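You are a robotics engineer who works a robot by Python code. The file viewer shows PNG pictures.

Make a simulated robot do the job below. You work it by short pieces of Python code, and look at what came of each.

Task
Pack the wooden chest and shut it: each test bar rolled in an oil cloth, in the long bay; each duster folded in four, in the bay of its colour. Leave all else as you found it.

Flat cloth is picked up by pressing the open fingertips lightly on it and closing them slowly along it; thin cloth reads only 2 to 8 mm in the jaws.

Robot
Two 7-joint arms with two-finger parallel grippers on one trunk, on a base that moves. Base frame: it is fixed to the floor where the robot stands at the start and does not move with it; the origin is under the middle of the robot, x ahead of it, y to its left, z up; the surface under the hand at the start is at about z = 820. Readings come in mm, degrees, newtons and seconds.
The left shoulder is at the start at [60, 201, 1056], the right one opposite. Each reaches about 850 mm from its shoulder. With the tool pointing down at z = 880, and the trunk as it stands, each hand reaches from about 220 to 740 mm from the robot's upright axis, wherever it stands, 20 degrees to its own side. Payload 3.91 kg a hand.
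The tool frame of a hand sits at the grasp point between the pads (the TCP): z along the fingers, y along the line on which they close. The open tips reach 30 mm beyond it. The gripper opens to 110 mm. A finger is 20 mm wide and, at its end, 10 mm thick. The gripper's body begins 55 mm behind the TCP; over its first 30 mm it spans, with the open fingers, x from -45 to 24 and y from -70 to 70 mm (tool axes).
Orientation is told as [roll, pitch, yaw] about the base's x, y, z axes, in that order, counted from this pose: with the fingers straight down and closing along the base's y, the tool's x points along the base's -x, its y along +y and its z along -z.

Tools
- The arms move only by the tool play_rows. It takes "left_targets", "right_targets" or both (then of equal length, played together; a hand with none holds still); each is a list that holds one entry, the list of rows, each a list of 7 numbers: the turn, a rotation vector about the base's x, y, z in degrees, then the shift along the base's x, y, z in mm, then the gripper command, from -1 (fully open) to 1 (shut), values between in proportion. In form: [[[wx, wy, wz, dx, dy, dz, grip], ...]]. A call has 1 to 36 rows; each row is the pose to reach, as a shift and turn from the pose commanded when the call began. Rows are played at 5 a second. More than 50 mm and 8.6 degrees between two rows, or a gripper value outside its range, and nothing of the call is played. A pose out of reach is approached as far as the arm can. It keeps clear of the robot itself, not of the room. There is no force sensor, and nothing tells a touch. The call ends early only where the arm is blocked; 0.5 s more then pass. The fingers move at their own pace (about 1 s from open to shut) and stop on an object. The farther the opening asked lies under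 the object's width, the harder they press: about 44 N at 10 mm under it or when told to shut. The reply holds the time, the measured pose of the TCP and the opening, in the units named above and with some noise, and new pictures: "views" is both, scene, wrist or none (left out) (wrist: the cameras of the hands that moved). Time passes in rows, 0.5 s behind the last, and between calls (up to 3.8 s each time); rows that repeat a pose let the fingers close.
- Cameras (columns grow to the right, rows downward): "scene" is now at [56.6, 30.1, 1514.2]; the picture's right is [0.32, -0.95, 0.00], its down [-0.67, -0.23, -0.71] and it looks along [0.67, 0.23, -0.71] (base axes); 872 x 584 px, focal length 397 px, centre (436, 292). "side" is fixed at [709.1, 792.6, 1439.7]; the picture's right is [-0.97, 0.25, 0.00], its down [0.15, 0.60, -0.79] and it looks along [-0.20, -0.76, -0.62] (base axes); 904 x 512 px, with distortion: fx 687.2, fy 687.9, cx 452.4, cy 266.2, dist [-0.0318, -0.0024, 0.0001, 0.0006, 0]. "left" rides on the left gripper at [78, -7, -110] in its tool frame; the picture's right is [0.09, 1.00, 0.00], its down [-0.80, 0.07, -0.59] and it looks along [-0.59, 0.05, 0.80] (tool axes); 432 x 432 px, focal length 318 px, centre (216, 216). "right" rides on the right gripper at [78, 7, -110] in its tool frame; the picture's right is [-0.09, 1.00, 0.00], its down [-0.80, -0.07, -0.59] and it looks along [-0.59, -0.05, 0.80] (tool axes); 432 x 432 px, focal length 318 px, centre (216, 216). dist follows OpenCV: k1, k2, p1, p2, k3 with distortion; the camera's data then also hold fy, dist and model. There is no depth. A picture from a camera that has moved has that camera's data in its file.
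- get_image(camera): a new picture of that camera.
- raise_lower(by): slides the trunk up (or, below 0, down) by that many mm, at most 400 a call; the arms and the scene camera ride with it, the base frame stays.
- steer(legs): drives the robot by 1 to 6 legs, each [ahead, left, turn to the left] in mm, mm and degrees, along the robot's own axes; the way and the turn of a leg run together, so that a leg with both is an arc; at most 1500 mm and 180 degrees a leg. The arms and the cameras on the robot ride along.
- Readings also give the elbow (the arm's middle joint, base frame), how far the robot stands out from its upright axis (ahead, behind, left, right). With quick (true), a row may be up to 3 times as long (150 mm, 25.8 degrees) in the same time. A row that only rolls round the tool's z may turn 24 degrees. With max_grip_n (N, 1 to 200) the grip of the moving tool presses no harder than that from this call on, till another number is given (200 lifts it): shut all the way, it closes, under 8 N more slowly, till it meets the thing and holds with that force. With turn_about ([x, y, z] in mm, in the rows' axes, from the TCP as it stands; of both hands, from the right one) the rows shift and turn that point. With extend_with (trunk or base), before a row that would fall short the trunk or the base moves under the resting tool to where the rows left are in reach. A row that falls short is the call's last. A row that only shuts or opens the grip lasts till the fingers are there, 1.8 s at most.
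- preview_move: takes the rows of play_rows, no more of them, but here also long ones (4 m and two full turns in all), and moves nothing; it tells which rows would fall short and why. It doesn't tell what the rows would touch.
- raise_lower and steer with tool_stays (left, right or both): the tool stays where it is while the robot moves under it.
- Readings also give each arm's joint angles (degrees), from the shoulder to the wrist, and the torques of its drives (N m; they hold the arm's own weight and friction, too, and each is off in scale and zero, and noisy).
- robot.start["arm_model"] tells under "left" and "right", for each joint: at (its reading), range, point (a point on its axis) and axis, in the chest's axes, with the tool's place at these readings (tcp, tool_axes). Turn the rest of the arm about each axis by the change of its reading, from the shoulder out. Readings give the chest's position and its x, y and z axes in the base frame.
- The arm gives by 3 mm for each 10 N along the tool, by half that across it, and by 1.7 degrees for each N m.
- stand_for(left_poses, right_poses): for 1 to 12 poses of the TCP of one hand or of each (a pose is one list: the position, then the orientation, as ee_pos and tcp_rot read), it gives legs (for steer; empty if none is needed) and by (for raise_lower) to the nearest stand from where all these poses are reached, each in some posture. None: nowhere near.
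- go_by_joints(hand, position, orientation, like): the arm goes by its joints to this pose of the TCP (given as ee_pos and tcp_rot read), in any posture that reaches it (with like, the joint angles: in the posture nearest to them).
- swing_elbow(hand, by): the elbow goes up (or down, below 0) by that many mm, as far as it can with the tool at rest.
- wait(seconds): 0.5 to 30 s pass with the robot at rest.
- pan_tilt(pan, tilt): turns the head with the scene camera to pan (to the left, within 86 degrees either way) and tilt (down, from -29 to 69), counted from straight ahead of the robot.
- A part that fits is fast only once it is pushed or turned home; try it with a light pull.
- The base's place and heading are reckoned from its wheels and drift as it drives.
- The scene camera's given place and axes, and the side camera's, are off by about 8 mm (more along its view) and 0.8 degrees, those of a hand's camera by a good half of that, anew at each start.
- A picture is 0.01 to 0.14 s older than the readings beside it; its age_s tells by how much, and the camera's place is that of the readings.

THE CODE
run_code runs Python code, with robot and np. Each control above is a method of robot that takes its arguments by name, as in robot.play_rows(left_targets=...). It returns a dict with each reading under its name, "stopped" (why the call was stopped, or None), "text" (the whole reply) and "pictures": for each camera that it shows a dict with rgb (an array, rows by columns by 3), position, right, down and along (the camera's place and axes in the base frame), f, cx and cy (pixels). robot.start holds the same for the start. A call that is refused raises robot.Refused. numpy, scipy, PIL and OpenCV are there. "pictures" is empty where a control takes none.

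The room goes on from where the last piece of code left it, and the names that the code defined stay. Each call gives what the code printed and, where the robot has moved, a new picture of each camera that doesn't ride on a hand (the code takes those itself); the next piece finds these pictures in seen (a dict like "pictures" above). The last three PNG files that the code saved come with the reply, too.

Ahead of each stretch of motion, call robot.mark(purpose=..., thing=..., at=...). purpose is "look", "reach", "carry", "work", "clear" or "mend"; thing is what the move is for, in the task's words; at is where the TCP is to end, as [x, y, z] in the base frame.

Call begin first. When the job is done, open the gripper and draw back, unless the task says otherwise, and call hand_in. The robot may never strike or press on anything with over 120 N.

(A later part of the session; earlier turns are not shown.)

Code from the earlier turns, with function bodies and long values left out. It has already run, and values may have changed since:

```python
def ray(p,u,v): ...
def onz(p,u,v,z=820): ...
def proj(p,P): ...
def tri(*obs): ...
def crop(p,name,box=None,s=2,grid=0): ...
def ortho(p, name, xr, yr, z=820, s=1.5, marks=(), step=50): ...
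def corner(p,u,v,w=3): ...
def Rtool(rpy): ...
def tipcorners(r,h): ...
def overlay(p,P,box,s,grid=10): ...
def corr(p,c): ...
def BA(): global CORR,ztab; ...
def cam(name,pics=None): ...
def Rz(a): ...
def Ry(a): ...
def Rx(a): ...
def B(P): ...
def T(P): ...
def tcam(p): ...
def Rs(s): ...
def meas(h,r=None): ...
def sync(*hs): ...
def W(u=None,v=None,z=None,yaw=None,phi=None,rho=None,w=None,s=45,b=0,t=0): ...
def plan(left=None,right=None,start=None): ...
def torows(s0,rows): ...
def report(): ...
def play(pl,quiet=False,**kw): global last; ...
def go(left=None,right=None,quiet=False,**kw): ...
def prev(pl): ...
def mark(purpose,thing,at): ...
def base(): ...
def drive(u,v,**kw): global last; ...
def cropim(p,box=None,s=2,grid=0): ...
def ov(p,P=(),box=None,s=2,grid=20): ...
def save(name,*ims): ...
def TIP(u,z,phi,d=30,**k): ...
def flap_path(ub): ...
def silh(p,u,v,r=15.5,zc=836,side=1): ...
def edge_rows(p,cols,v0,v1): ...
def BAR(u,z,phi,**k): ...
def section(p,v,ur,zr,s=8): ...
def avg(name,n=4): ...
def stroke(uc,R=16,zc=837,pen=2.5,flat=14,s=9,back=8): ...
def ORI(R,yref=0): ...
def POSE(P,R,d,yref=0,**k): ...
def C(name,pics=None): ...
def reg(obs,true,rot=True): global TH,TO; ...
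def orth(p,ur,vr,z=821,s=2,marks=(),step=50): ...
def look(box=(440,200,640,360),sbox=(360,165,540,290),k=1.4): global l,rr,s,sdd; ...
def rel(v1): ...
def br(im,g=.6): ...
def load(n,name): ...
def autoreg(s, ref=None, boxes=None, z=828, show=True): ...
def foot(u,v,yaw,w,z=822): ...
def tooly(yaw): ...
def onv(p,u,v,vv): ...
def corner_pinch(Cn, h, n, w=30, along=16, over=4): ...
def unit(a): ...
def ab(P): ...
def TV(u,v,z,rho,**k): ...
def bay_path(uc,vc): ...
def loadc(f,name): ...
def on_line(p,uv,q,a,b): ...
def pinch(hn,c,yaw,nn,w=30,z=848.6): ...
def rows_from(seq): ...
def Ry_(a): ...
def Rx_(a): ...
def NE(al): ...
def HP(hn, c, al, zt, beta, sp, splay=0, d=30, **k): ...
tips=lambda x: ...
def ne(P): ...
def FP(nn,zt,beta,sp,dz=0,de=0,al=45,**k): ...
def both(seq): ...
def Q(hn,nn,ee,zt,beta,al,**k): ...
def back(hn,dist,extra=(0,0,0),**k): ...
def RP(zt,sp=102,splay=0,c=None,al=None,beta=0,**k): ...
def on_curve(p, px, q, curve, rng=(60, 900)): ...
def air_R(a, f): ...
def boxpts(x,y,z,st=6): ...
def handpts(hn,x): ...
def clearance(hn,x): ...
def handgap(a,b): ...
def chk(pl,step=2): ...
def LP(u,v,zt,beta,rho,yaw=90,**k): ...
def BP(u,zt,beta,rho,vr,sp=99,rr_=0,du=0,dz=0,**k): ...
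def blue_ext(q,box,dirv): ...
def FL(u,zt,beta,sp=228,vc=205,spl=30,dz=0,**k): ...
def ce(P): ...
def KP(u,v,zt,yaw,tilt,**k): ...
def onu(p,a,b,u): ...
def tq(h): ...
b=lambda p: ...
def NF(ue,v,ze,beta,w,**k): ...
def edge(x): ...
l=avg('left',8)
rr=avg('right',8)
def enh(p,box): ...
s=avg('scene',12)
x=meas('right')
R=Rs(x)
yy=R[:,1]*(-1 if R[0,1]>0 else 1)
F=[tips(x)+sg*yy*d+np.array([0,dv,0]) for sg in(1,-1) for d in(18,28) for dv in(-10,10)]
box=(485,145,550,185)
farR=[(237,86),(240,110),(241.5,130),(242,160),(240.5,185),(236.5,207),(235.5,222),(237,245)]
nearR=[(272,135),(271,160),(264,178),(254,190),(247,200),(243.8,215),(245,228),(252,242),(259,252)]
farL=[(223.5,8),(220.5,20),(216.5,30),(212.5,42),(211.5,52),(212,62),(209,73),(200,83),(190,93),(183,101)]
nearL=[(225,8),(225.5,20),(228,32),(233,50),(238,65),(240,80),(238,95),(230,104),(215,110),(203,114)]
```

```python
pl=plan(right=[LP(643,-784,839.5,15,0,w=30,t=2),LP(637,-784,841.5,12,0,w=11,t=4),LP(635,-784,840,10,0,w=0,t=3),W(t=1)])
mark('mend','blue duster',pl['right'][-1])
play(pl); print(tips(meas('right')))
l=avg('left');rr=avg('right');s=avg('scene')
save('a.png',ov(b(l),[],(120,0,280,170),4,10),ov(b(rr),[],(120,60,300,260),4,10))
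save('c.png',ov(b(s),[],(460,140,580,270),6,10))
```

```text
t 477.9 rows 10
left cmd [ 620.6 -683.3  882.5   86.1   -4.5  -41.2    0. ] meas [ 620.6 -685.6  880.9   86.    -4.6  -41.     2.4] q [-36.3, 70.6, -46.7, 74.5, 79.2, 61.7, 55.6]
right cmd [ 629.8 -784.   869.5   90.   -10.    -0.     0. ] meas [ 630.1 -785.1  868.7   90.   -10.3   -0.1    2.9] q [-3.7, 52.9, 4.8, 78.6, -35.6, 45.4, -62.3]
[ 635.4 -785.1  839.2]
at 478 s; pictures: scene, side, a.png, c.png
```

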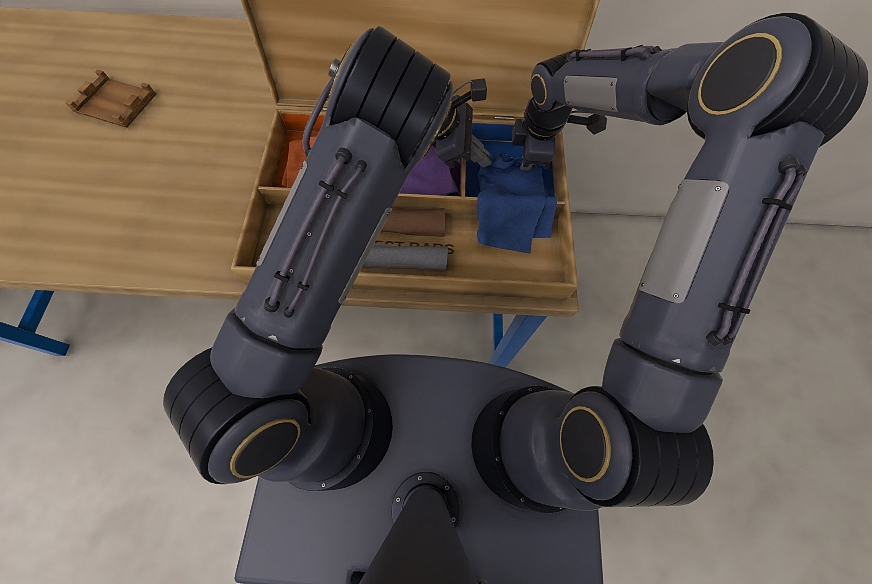

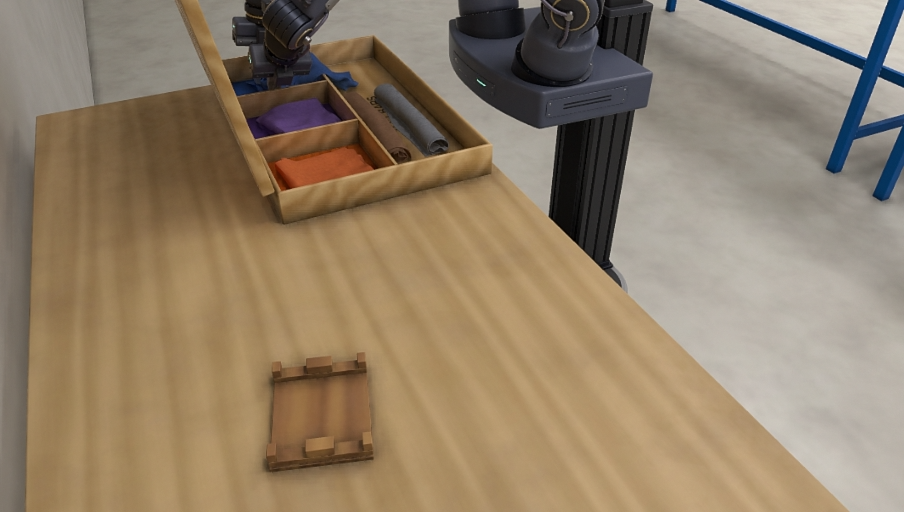

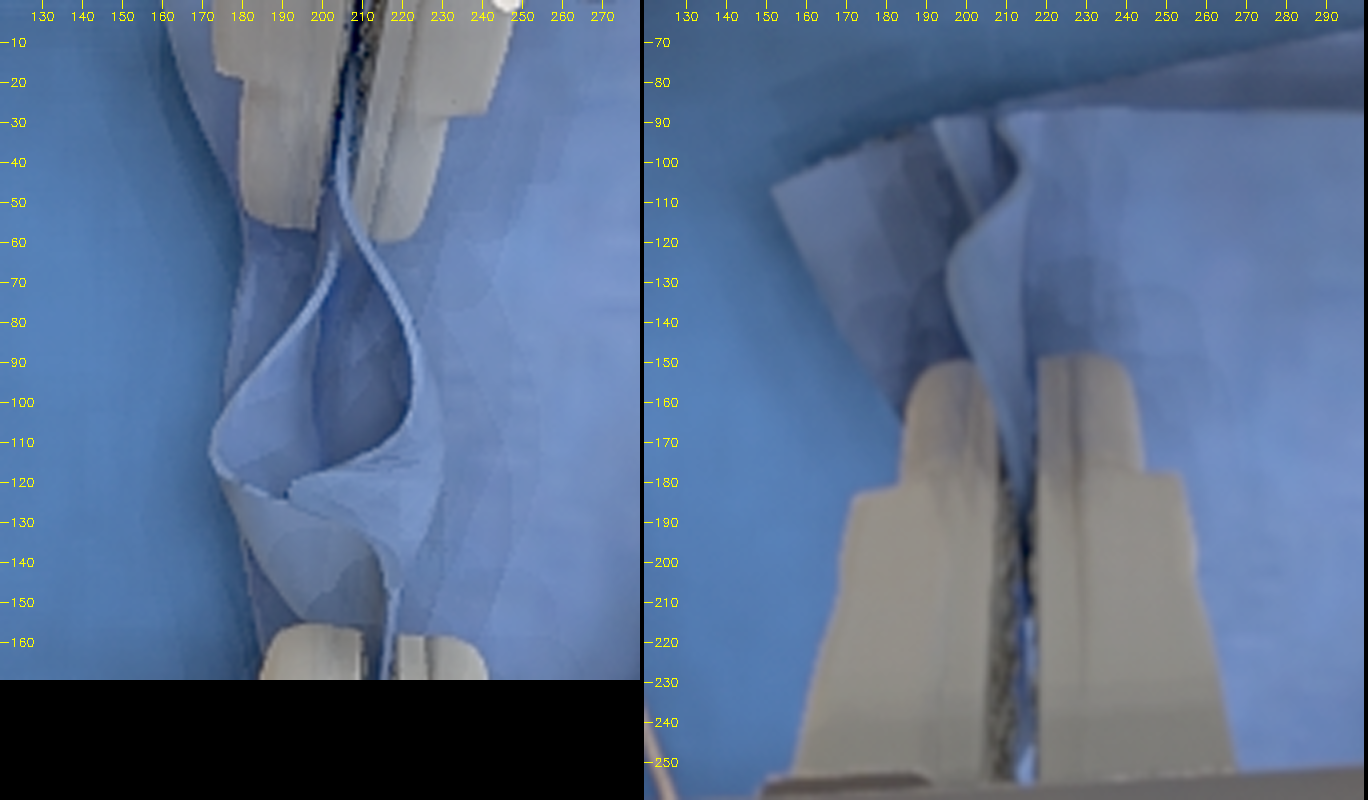

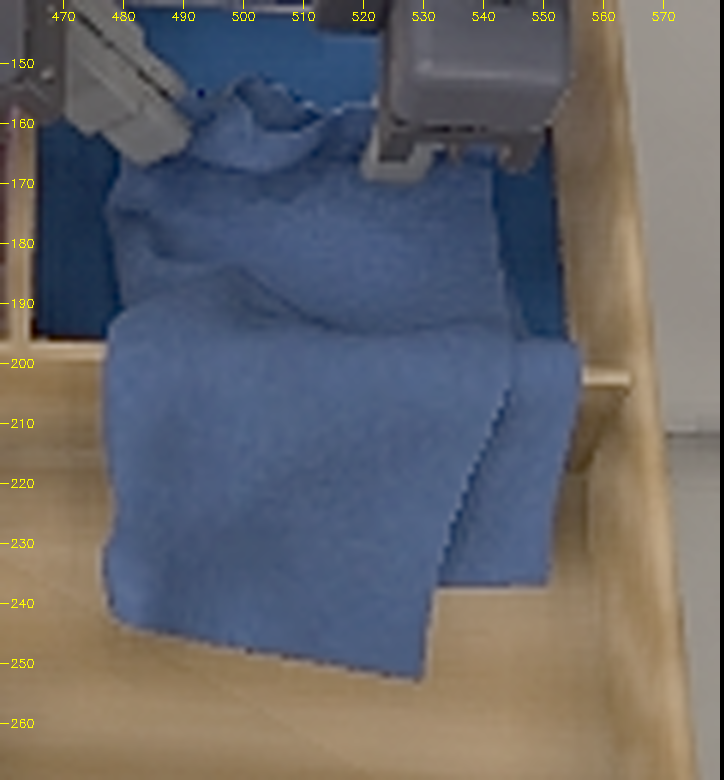

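```python
pl=plan(right=[NF(620,-784,836,20,14,t=2,b=.6),NF(614.5,-784,828,22,26,t=3)]); chk(pl,1)
mark('mend','blue duster',pl['right'][-1])
play(pl); print(edge(meas('right')))
l=avg('left');rr=avg('right');s=avg('scene')
save('a.png',ov(b(l),[],(120,0,280,170),4,10),ov(b(rr),[],(120,60,300,260),4,10))
save('c.png',ov(enh(s,(490,150,545,180)),[],(485,145,550,185),14,5))
```

```text
0 ([636.0, -784.0, 841.0], (39.2, 'body', 'div')) 
1 ([636.0, -784.0, 841.0], (31.6, 'body', 'div')) 
2 ([636.0, -784.0, 840.0], (28.2, 'body', 'div')) 
3 ([636.0, -784.0, 838.0], (25.8, 'body', 'div')) 
4 ([636.0, -784.0, 837.0], (23.6, 'body', 'div')) 
t 479.3 rows 5
left cmd [ 620.6 -683.3  882.5   86.1   -4.5  -41.2    0. ] meas [ 620.5 -685.6  881.    86.    -4.6  -41.1    2.4] q [-36.3, 70.7, -46.6, 74.4, 79.2, 61.8, 55.6]
right cmd [ 624.6 -784.   864.4   90.   -22.    -0.    26. ] meas [ 622.9 -785.4  865.1   89.9  -22.     0.2   25.5] q [-8.5, 49.1, -3.2, 90.4, -43.9, 26.4, -51.0]
[ 613.  -785.3  828.8]
at 479 s; pictures: scene, side, a.png, c.png
```

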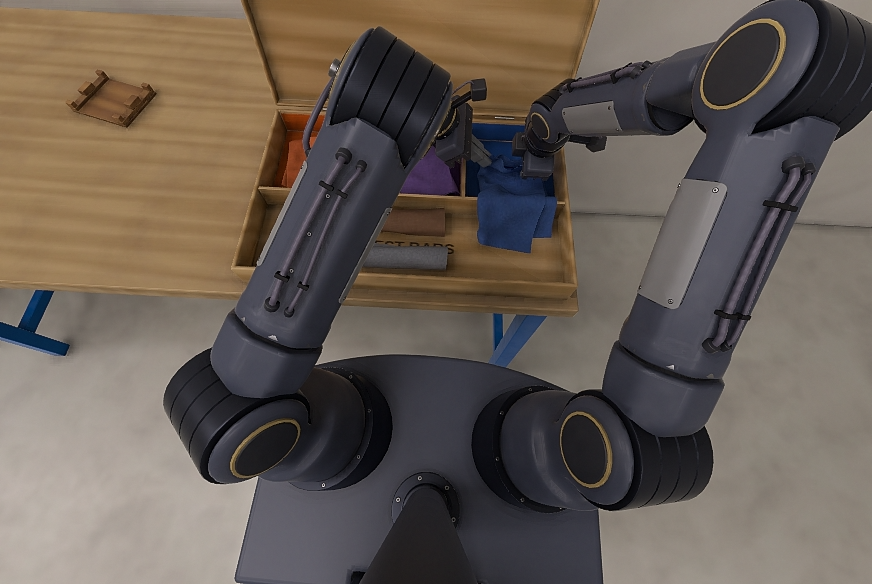

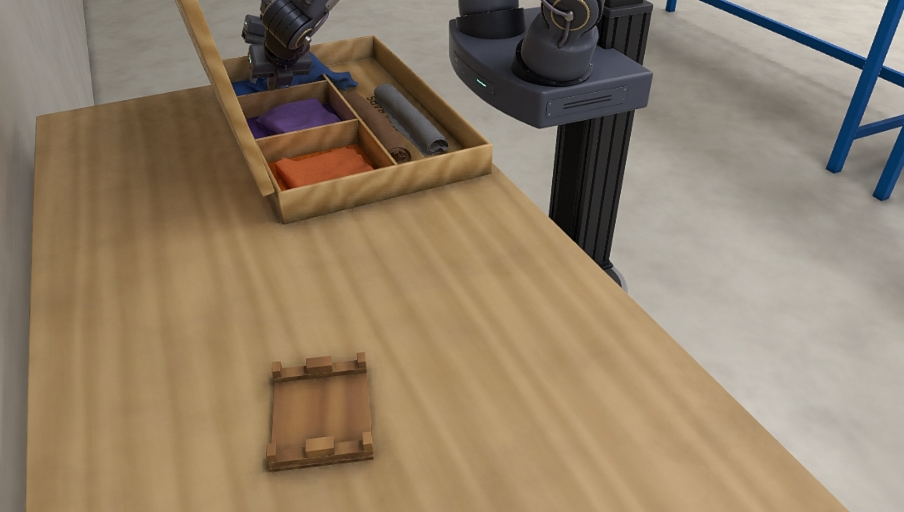

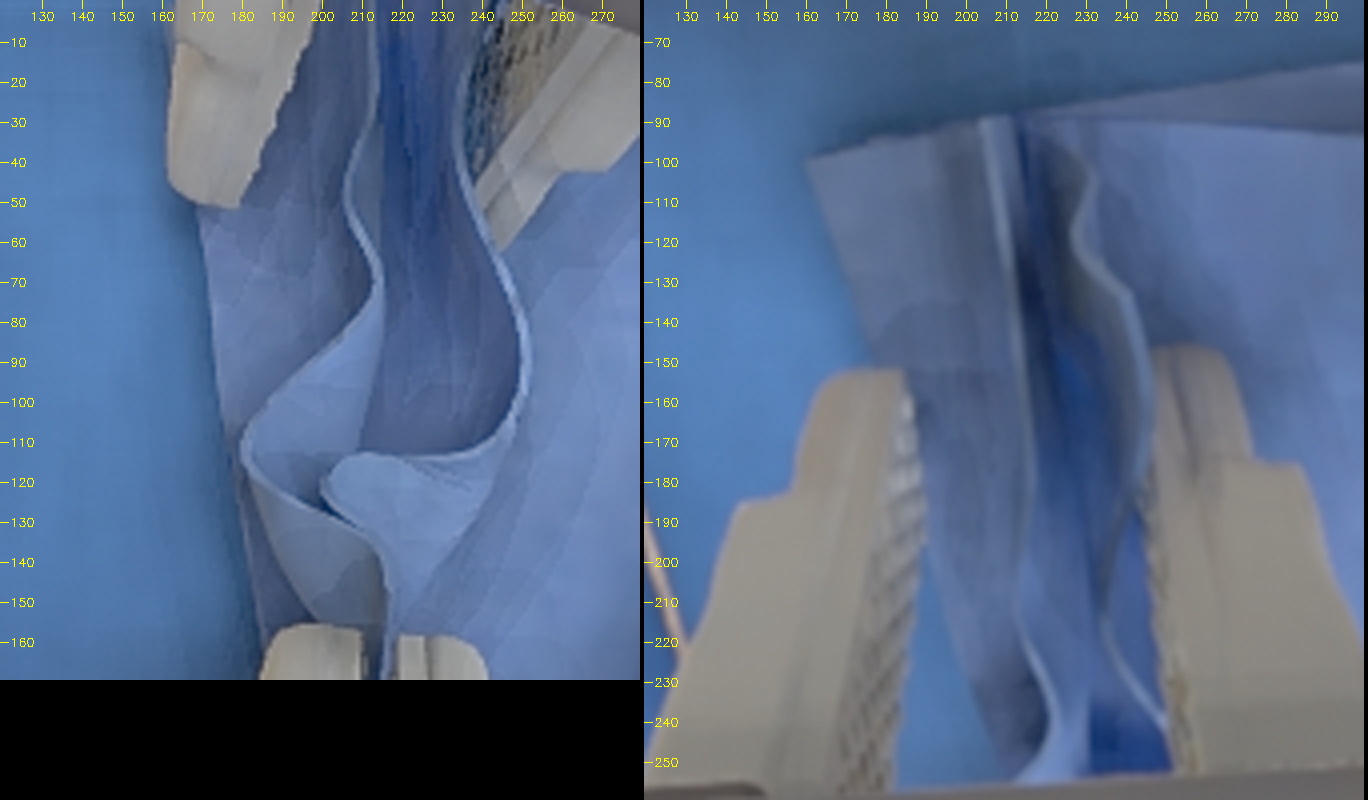

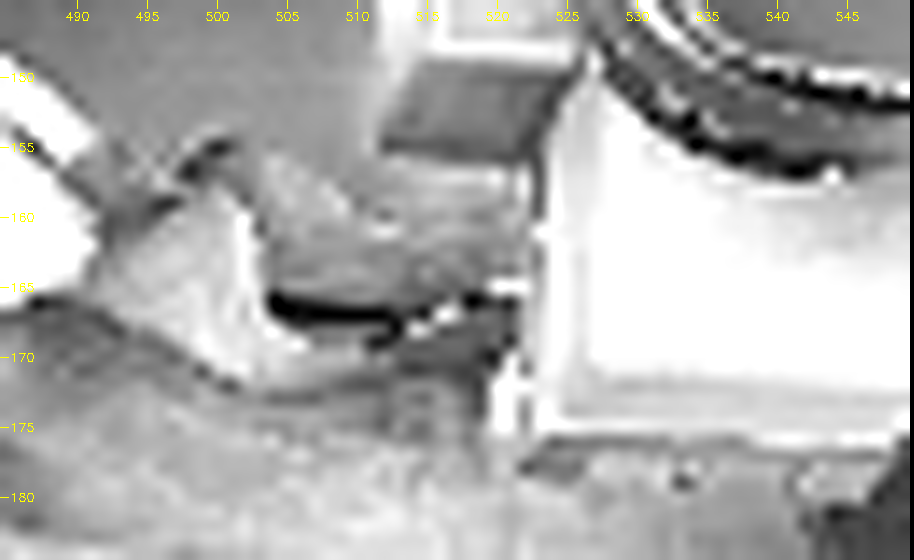

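```python
pl=plan(right=[NF(614.5,-784,828,8,22,t=3),NF(614.5,-784,828,12,8,t=4)])
mark('mend','blue duster',pl['right'][-1])
play(pl); print(edge(meas('right')))
l=avg('left');rr=avg('right');s=avg('scene')
save('a.png',ov(b(l),[],(120,0,280,170),4,10),ov(b(rr),[],(120,60,300,260),4,10))
save('c.png',ov(enh(s,(490,150,545,180)),[],(485,145,550,185),14,5))
```

```text
t 481.1 rows 7
left cmd [ 620.6 -683.3  882.5   86.1   -4.5  -41.2    0. ] meas [ 620.6 -685.6  880.9   86.    -4.6  -41.1    2.4] q [-36.3, 70.7, -46.6, 74.4, 79.2, 61.8, 55.6]
right cmd [ 622.  -784.   860.3   90.   -12.    -0.     8. ] meas [ 621.5 -784.5  861.1   90.   -12.2    0.1    8.1] q [-3.9, 52.0, 3.8, 82.6, -37.4, 40.6, -59.8]
[ 614.1 -784.4  828.8]
at 481 s; pictures: scene, side, a.png, c.png
```

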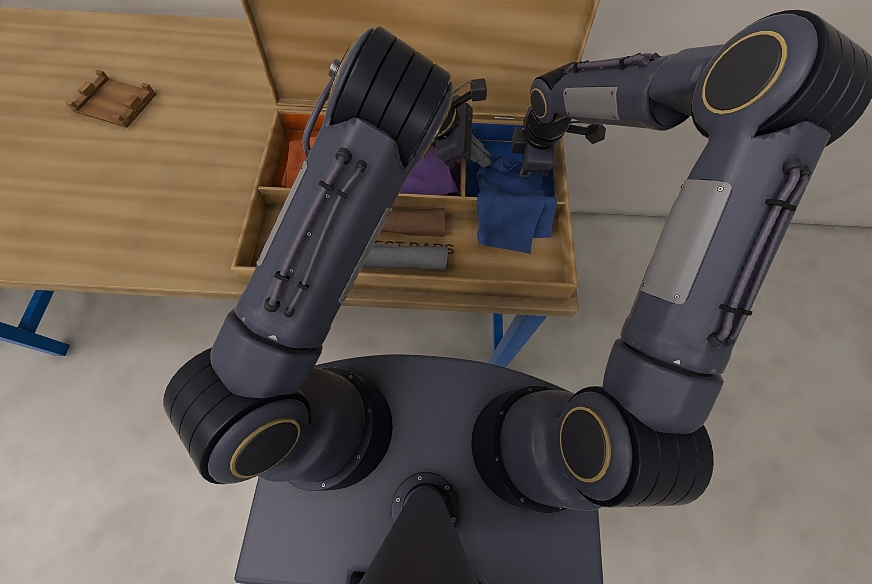

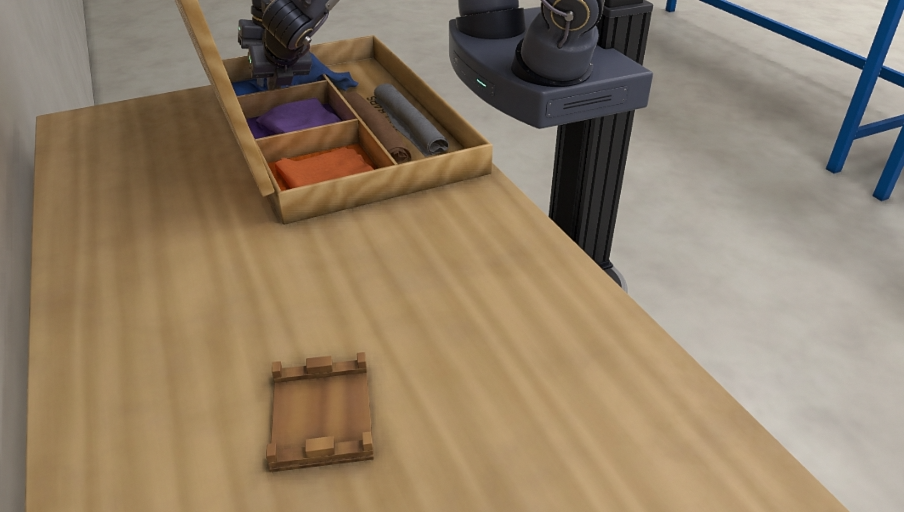

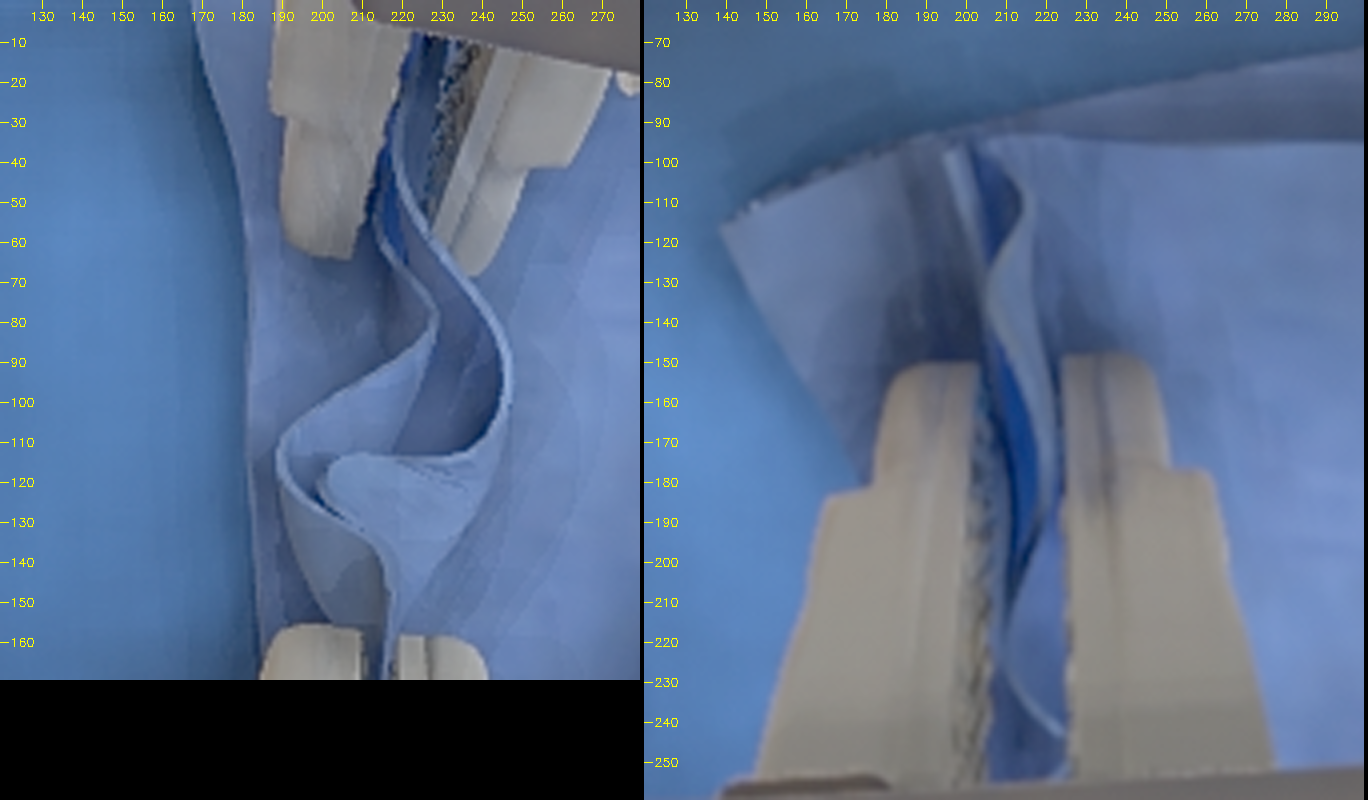

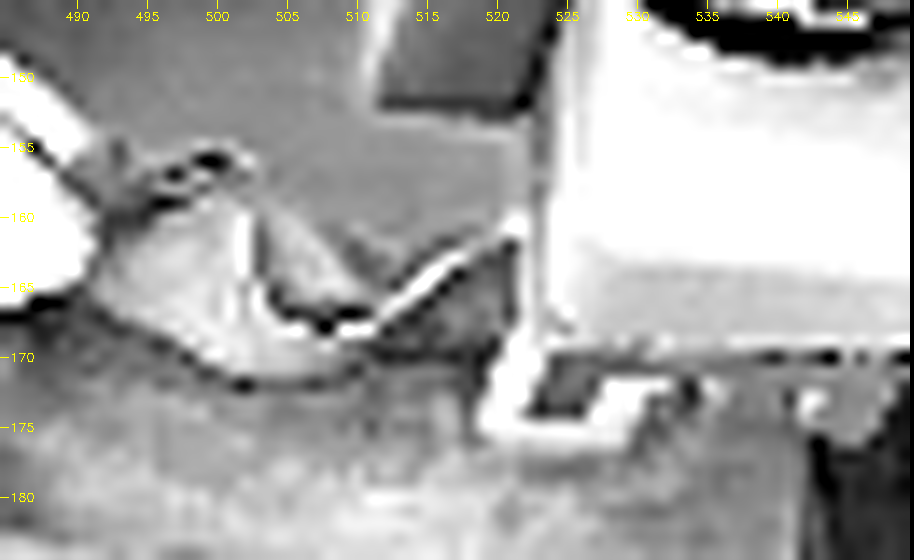

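```python
l=avg('left',10);rr=avg('right',10);s=avg('scene',10)
x=meas('right'); R=Rs(x); yy=R[:,1]*(-1 if R[0,1]>0 else 1)
F=[tips(x)-yy*4+np.array([0,dv,0])-R[:,2]*d for dv in(10,) for d in(0,10,20,30)]
F2=[tips(x)-yy*4+np.array([0,dv,0])-R[:,2]*d for dv in(-10,) for d in(0,10,20,30)]
def enh2(p,box,lo=1,hi=97):
    im=p['rgb'].astype(float); x0,y0,x1,y1=box; o=np.zeros_like(im)
    for c in range(3):
        a_,b_=np.percentile(im[y0:y1,x0:x1,c],[lo,hi]); o[...,c]=np.clip((im[...,c]-a_)/(b_-a_),0,1)**.7*255
    return dict(p,rgb=o.astype(np.uint8))
save('a.png',ov(enh2(l,(190,10,250,100)),F,(185,5,260,125),8,10),ov(enh2(rr,(190,90,230,255)),F2,(180,85,240,260),5.5,10))
save('c.png',ov(enh(s,(490,150,545,180)),F,(490,150,530,180),22,5))
farL=[(215,42),(213,50),(214,58),(222,70),(228,80),(226,87),(215,93),(200,100),(190,110)]
nearL=[(222,20),(218,32),(219,42),(228,55),(240,72),(246,90),(244,105),(235,113)]
print('far/scene');  [print(px,on_curve(s,px,l,farL,(780,920))) for px in [(517,161.5),(513,163.5),(510,166),(506,162)]]
print('near/scene'); [print(px,on_curve(s,px,l,nearL,(780,920))) for px in [(521,160.5),(517,163),(514,165),(511,167.5),(508,168)]]
```

```text
far/scene
(517, 161.5) (array([ 626., -764.,  857.]), np.float64(0.4))
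(513, 163.5) (array([ 621., -756.,  856.]), np.float64(0.6))
(510, 166) (array([ 619., -751.,  851.]), np.float64(0.5))
(506, 162) (array([ 634., -744.,  845.]), np.float64(0.2))
near/scene
(521, 160.5) (array([ 623., -771.,  863.]), np.float64(0.3))
(517, 163) (array([ 619., -763.,  861.]), np.float64(0.1))
(514, 165) (array([ 614., -757.,  860.]), np.float64(0.5))
(511, 167.5) (array([ 610., -752.,  857.]), np.float64(0.5))
(508, 168) (array([ 608., -746.,  857.]), np.float64(0.2))
at 481 s; pictures: a.png, c.png
```

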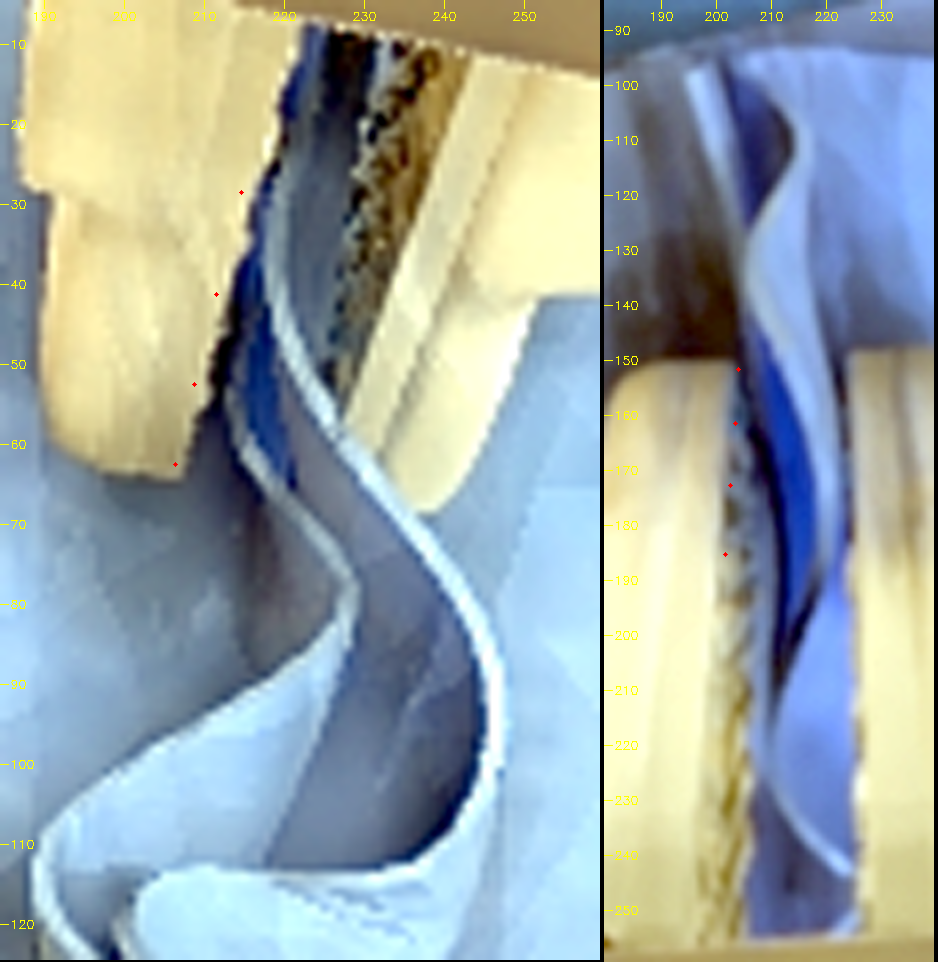

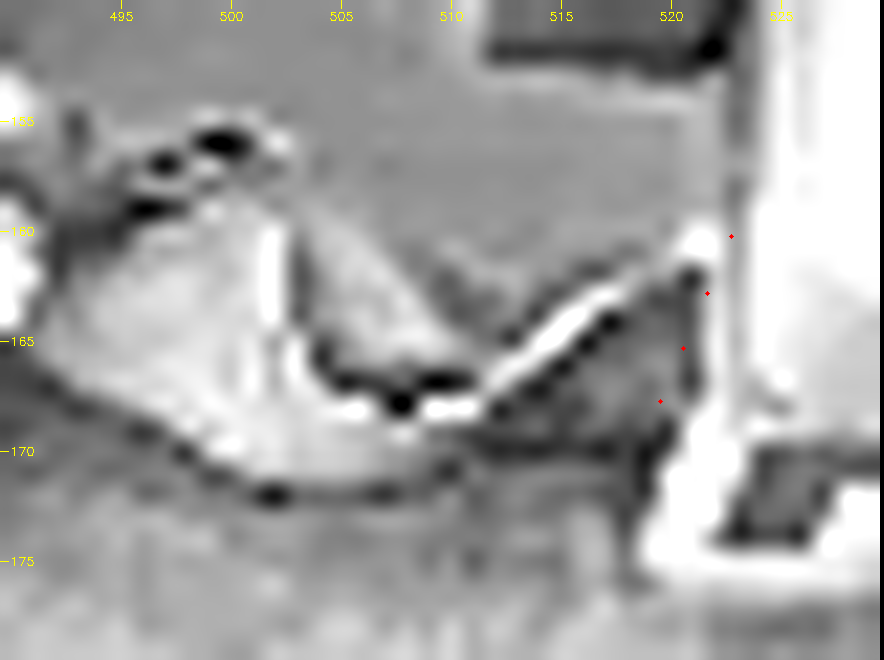

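```python
pl=plan(right=[LP(628.4,-784,827.3,1,0,w=8,t=2),LP(623.9,-784,827.3,1,0,w=17,t=3),W(t=1),LP(624,-784,832.5,4,0,t=2),LP(631,-784,832.5,5,0,w=3,t=4),W(w=0,t=1)])
mark('mend','blue duster',pl['right'][-1])
play(pl); print(tips(meas('right')))
l=avg('left',8);rr=avg('right',8);s=avg('scene',6)
x=meas('right'); R=Rs(x); yy=R[:,1]*(-1 if R[0,1]>0 else 1)
F=[tips(x)-yy*2+np.array([0,10,0])-R[:,2]*d for d in(0,10,20,30)]
F2=[tips(x)-yy*2+np.array([0,-10,0])-R[:,2]*d for d in(0,10,20,30)]
save('a.png',ov(enh2(l,(180,10,250,100)),F,(160,0,260,135),7,10),ov(enh2(rr,(190,90,230,255)),F2,(130,85,250,260),5.4,10))
```

```text
t 488.5 rows 13
left cmd [ 620.6 -683.3  882.5   86.1   -4.5  -41.2    0. ] meas [ 620.6 -685.6  880.8   86.    -4.6  -41.1    2.4] q [-36.3, 70.7, -46.6, 74.4, 79.2, 61.7, 55.6]
right cmd [ 628.4 -784.   862.4   90.    -5.    -0.     0. ] meas [ 628.2 -784.6  862.8   90.1   -5.2    0.3    3.6] q [-2.3, 55.6, 6.8, 73.9, -33.3, 52.1, -65.3]
[ 630.9 -784.4  832.9]
at 489 s; pictures: scene, side, a.png
```

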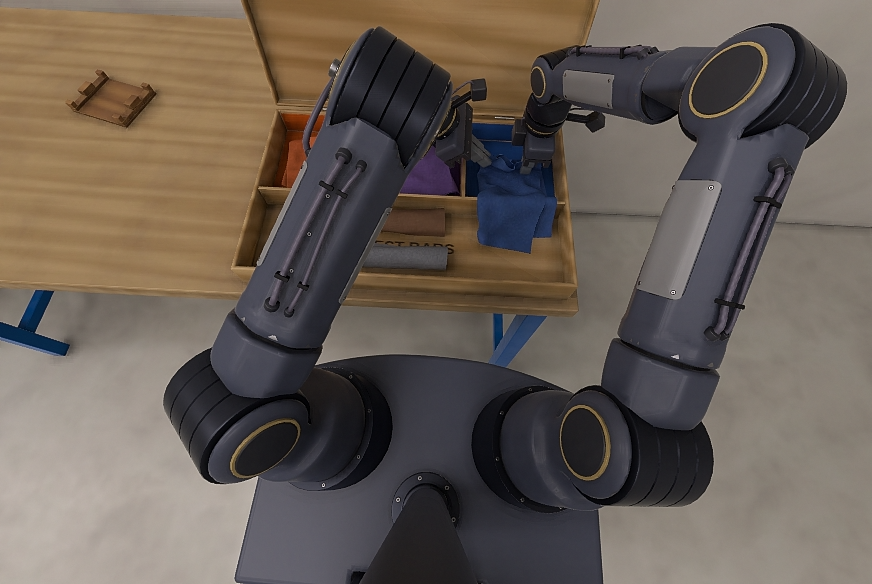

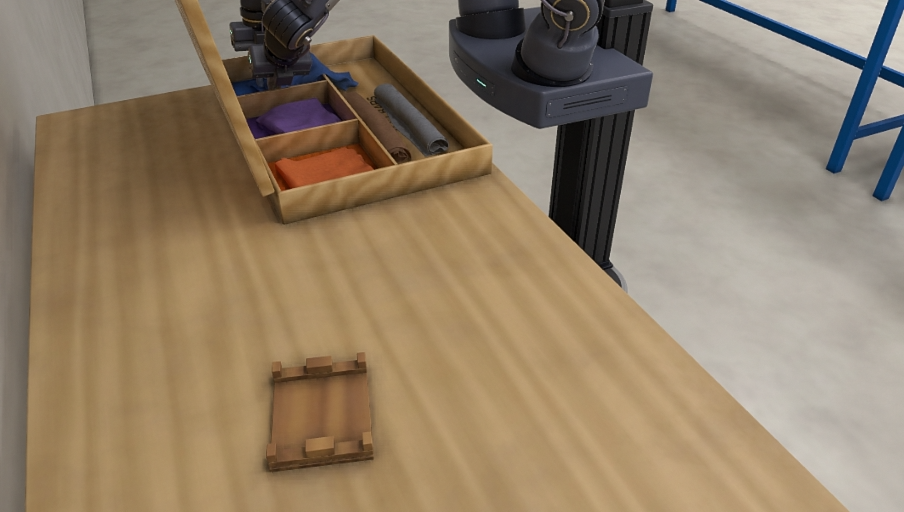

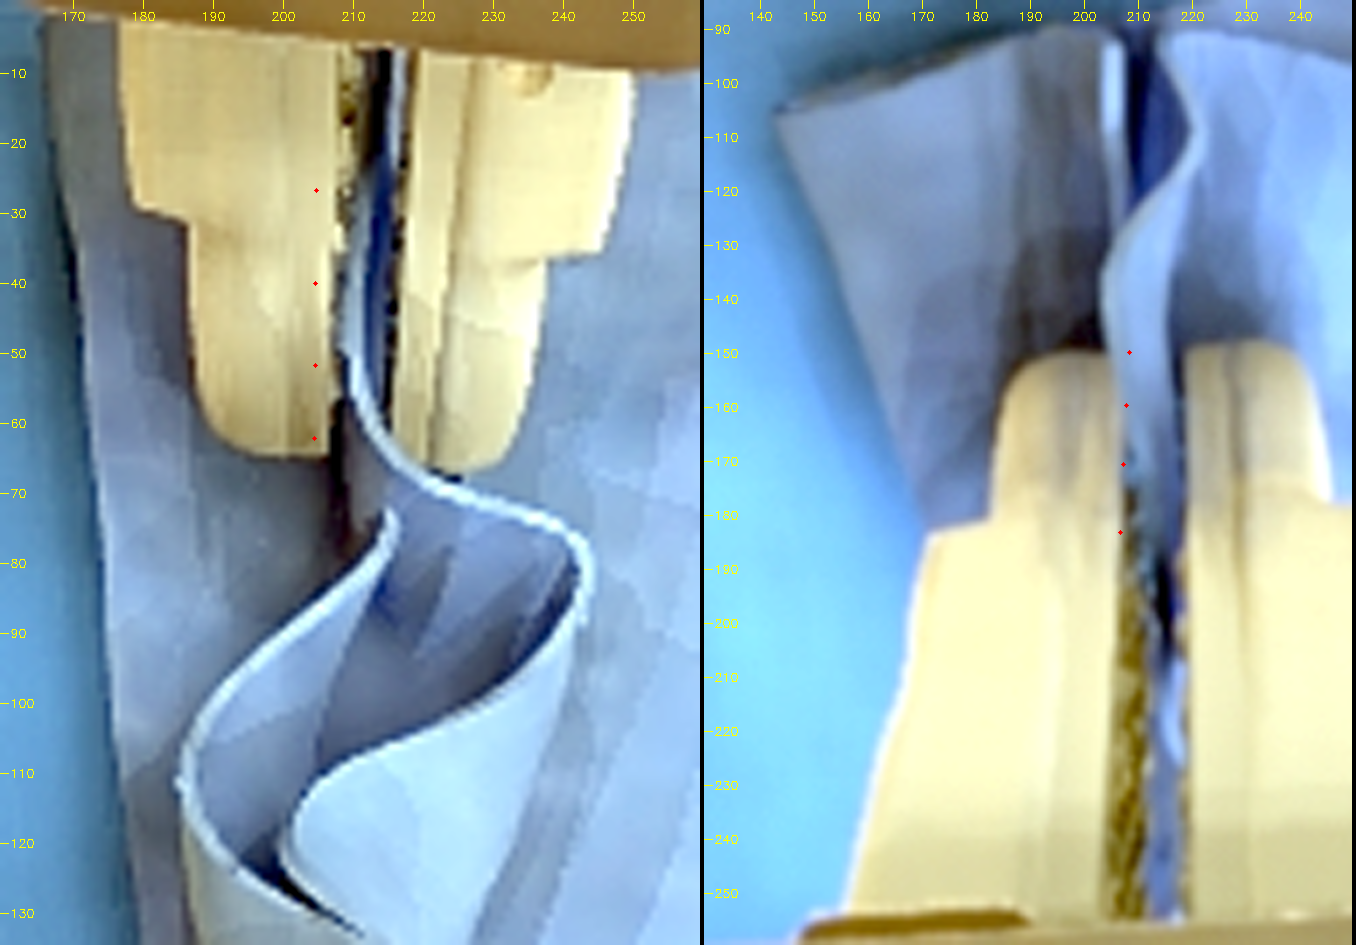

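```python
seq=[(W(t=1),W(t=1)),BP(622,862,5,-50,-784,sp=83,dz=22,s=14,b=.8),BP(595,915,5,-62,-782,sp=85,dz=14,s=22)]
pl=both(seq); chk(pl)
mark('mend','blue duster',pl['right'][-1])
play(pl)
l=avg('left');rr=avg('right');s=avg('scene')
save('a.png',ov(b(l),[],(120,0,340,200),3,20),ov(b(rr),[],(120,40,340,260),3,20))
save('c.png',ov(b(s),[],(460,110,590,270),6,10))
```

```text
0 ([623.0, -703.0, 860.0], (10.1, 'finger', 'd2')) ([631.0, -784.0, 832.0], (26.6, 'body', 'lid')) 37
2 ([621.0, -701.0, 882.0], (19.8, 'finger', 'd2')) ([622.0, -784.0, 860.0], (39.5, 'body', 'lid')) 61
4 ([605.0, -699.0, 913.0], (41.2, 'finger', 'd2')) ([605.0, -783.0, 896.0], (55.7, 'finger', 'right')) 68
5 ([595.0, -697.0, 929.0], (53.8, 'finger', 'd2')) ([595.0, -782.0, 915.0], (65.6, 'finger', 'right')) 69
t 490.2 rows 6
left cmd [ 593.8 -670.5  943.    85.6   -2.3  -62.1    0. ] meas [ 593.6 -673.3  943.2   85.5   -2.4  -62.1    2.4] q [-29.1, 61.8, -39.2, 82.6, 87.0, 73.0, 43.4]
right cmd [ 592.4 -782.   944.9   90.    -5.    -0.     0. ] meas [ 591.6 -782.6  943.6   90.    -5.2    0.3    2.4] q [-4.8, 43.5, 8.4, 81.3, -31.2, 57.9, -64.1]
at 490 s; pictures: scene, side, a.png, c.png
```

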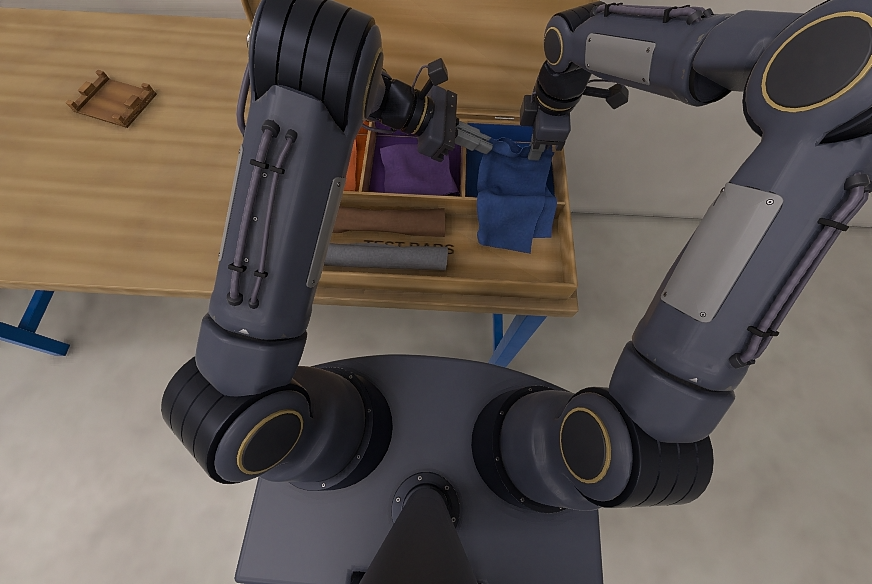

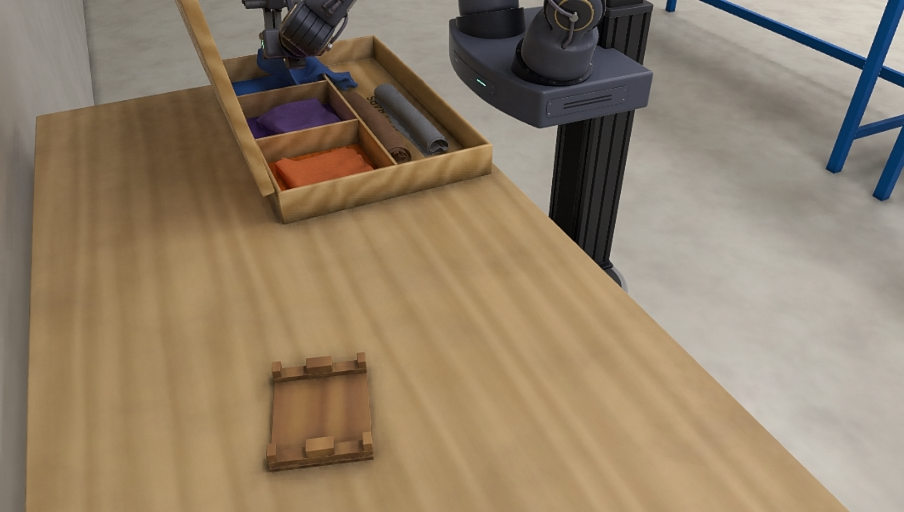

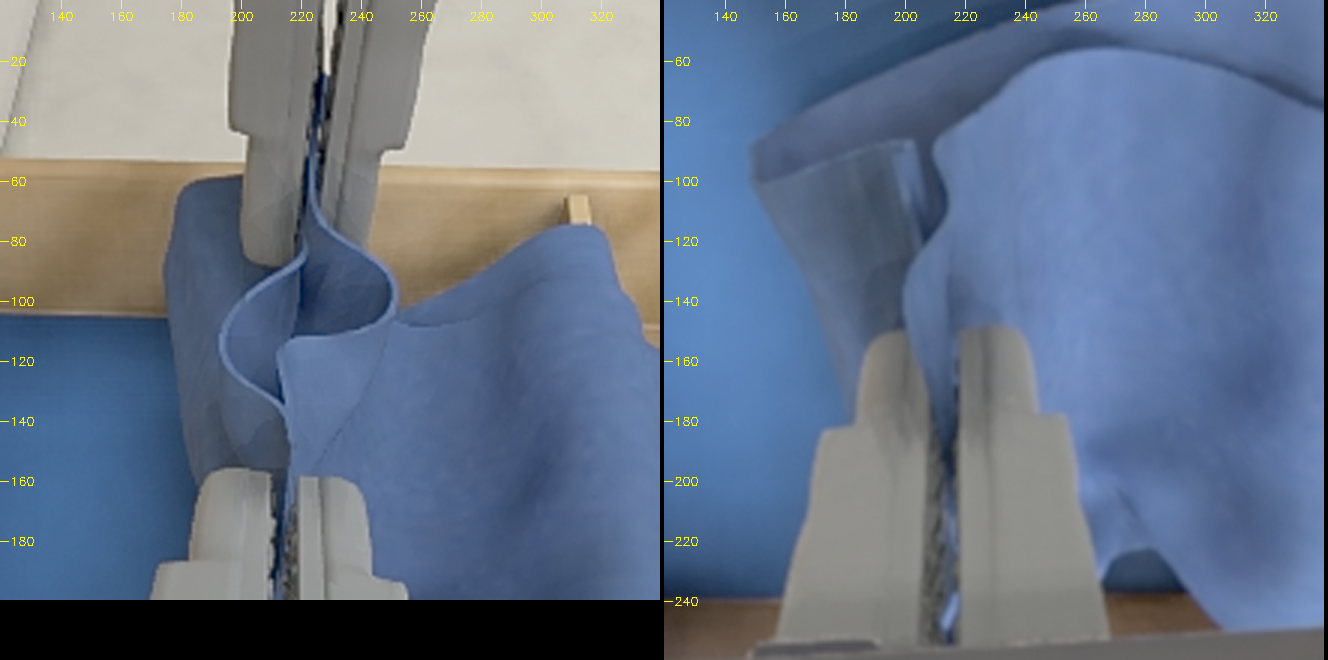

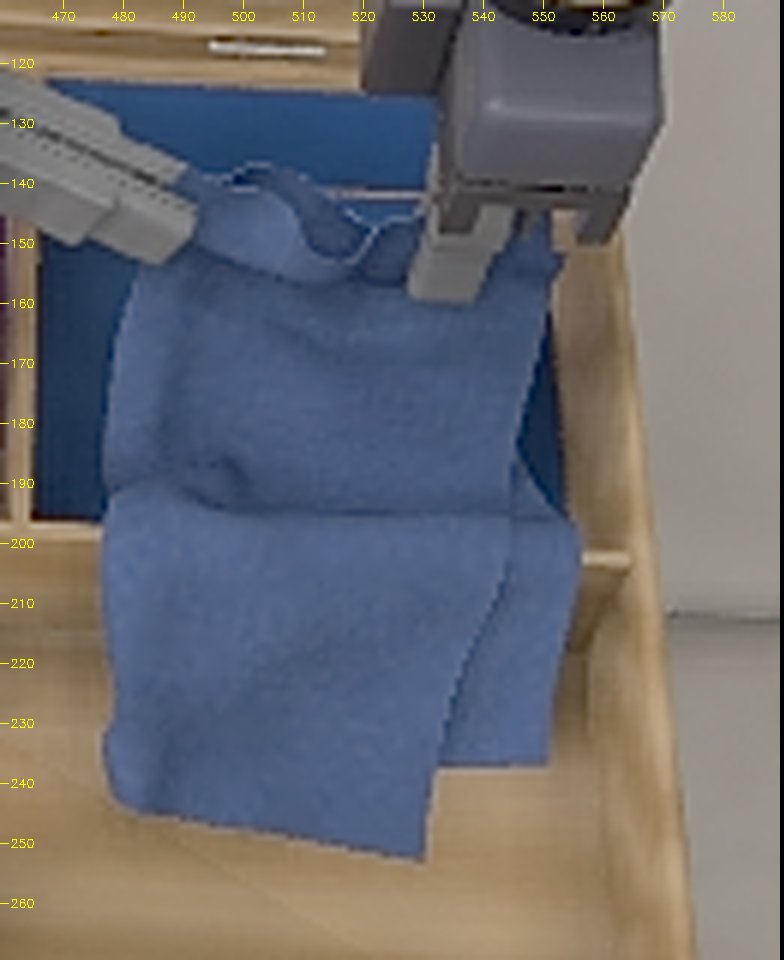

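```python
seq=[BP(578,1000,3,-68,-780,sp=86,dz=12,s=32,b=.9),BP(562,1100,0,-72,-778,sp=87,dz=10,s=34,b=.9),BP(558,1146,0,-74,-778,sp=87,dz=10,s=18)]
pl=both(seq); chk(pl,3); prev(pl)
mark('mend','blue duster',pl['right'][-1])
play(pl)
l=avg('left');rr=avg('right');s=avg('scene');sdd=avg('side')
save('a.png',ov(b(l),[],(120,0,340,200),3,20),ov(b(rr),[],(120,0,340,260),3,20))
save('c.png',ov(b(s),[],(470,0,650,220),4,10),ov(b(sdd),[],(240,0,360,100),5,10))
```

```text
0 ([589.0, -696.0, 957.0], (70.3, 'body', 'lid')) ([589.0, -781.0, 944.0], (84.2, 'body', 'lid')) 70
3 ([573.0, -693.0, 1044.0], (97.4, 'body', 'lid')) ([573.0, -779.0, 1032.0], (110.5, 'body', 'lid')) 72
6 ([561.0, -691.0, 1123.0], (120.0, 'body', 'lid')) ([561.0, -778.0, 1113.0], (131.5, 'body', 'lid')) 73
8 ([558.0, -691.0, 1156.0], (127.9, 'body', 'lid')) ([558.0, -778.0, 1146.0], (139.7, 'body', 'lid')) 73
every row is in reach
t 492.5 rows 9
left cmd [ 558.  -662.2 1164.3   90.     0.   -74.     0. ] meas [ 559.2 -663.8 1164.    90.    -0.4  -74.     2.4] q [-37.8, 39.8, -43.5, 82.7, 82.1, 83.2, 67.6]
right cmd [ 558. -778. 1176.   90.    0.   -0.    0.] meas [ 558.9 -778.4 1175.9   90.1   -0.2    0.2    2.4] q [-13.5, 32.9, 12.5, 57.1, -25.2, 98.0, -69.1]
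at 493 s; pictures: scene, side, a.png, c.png
```

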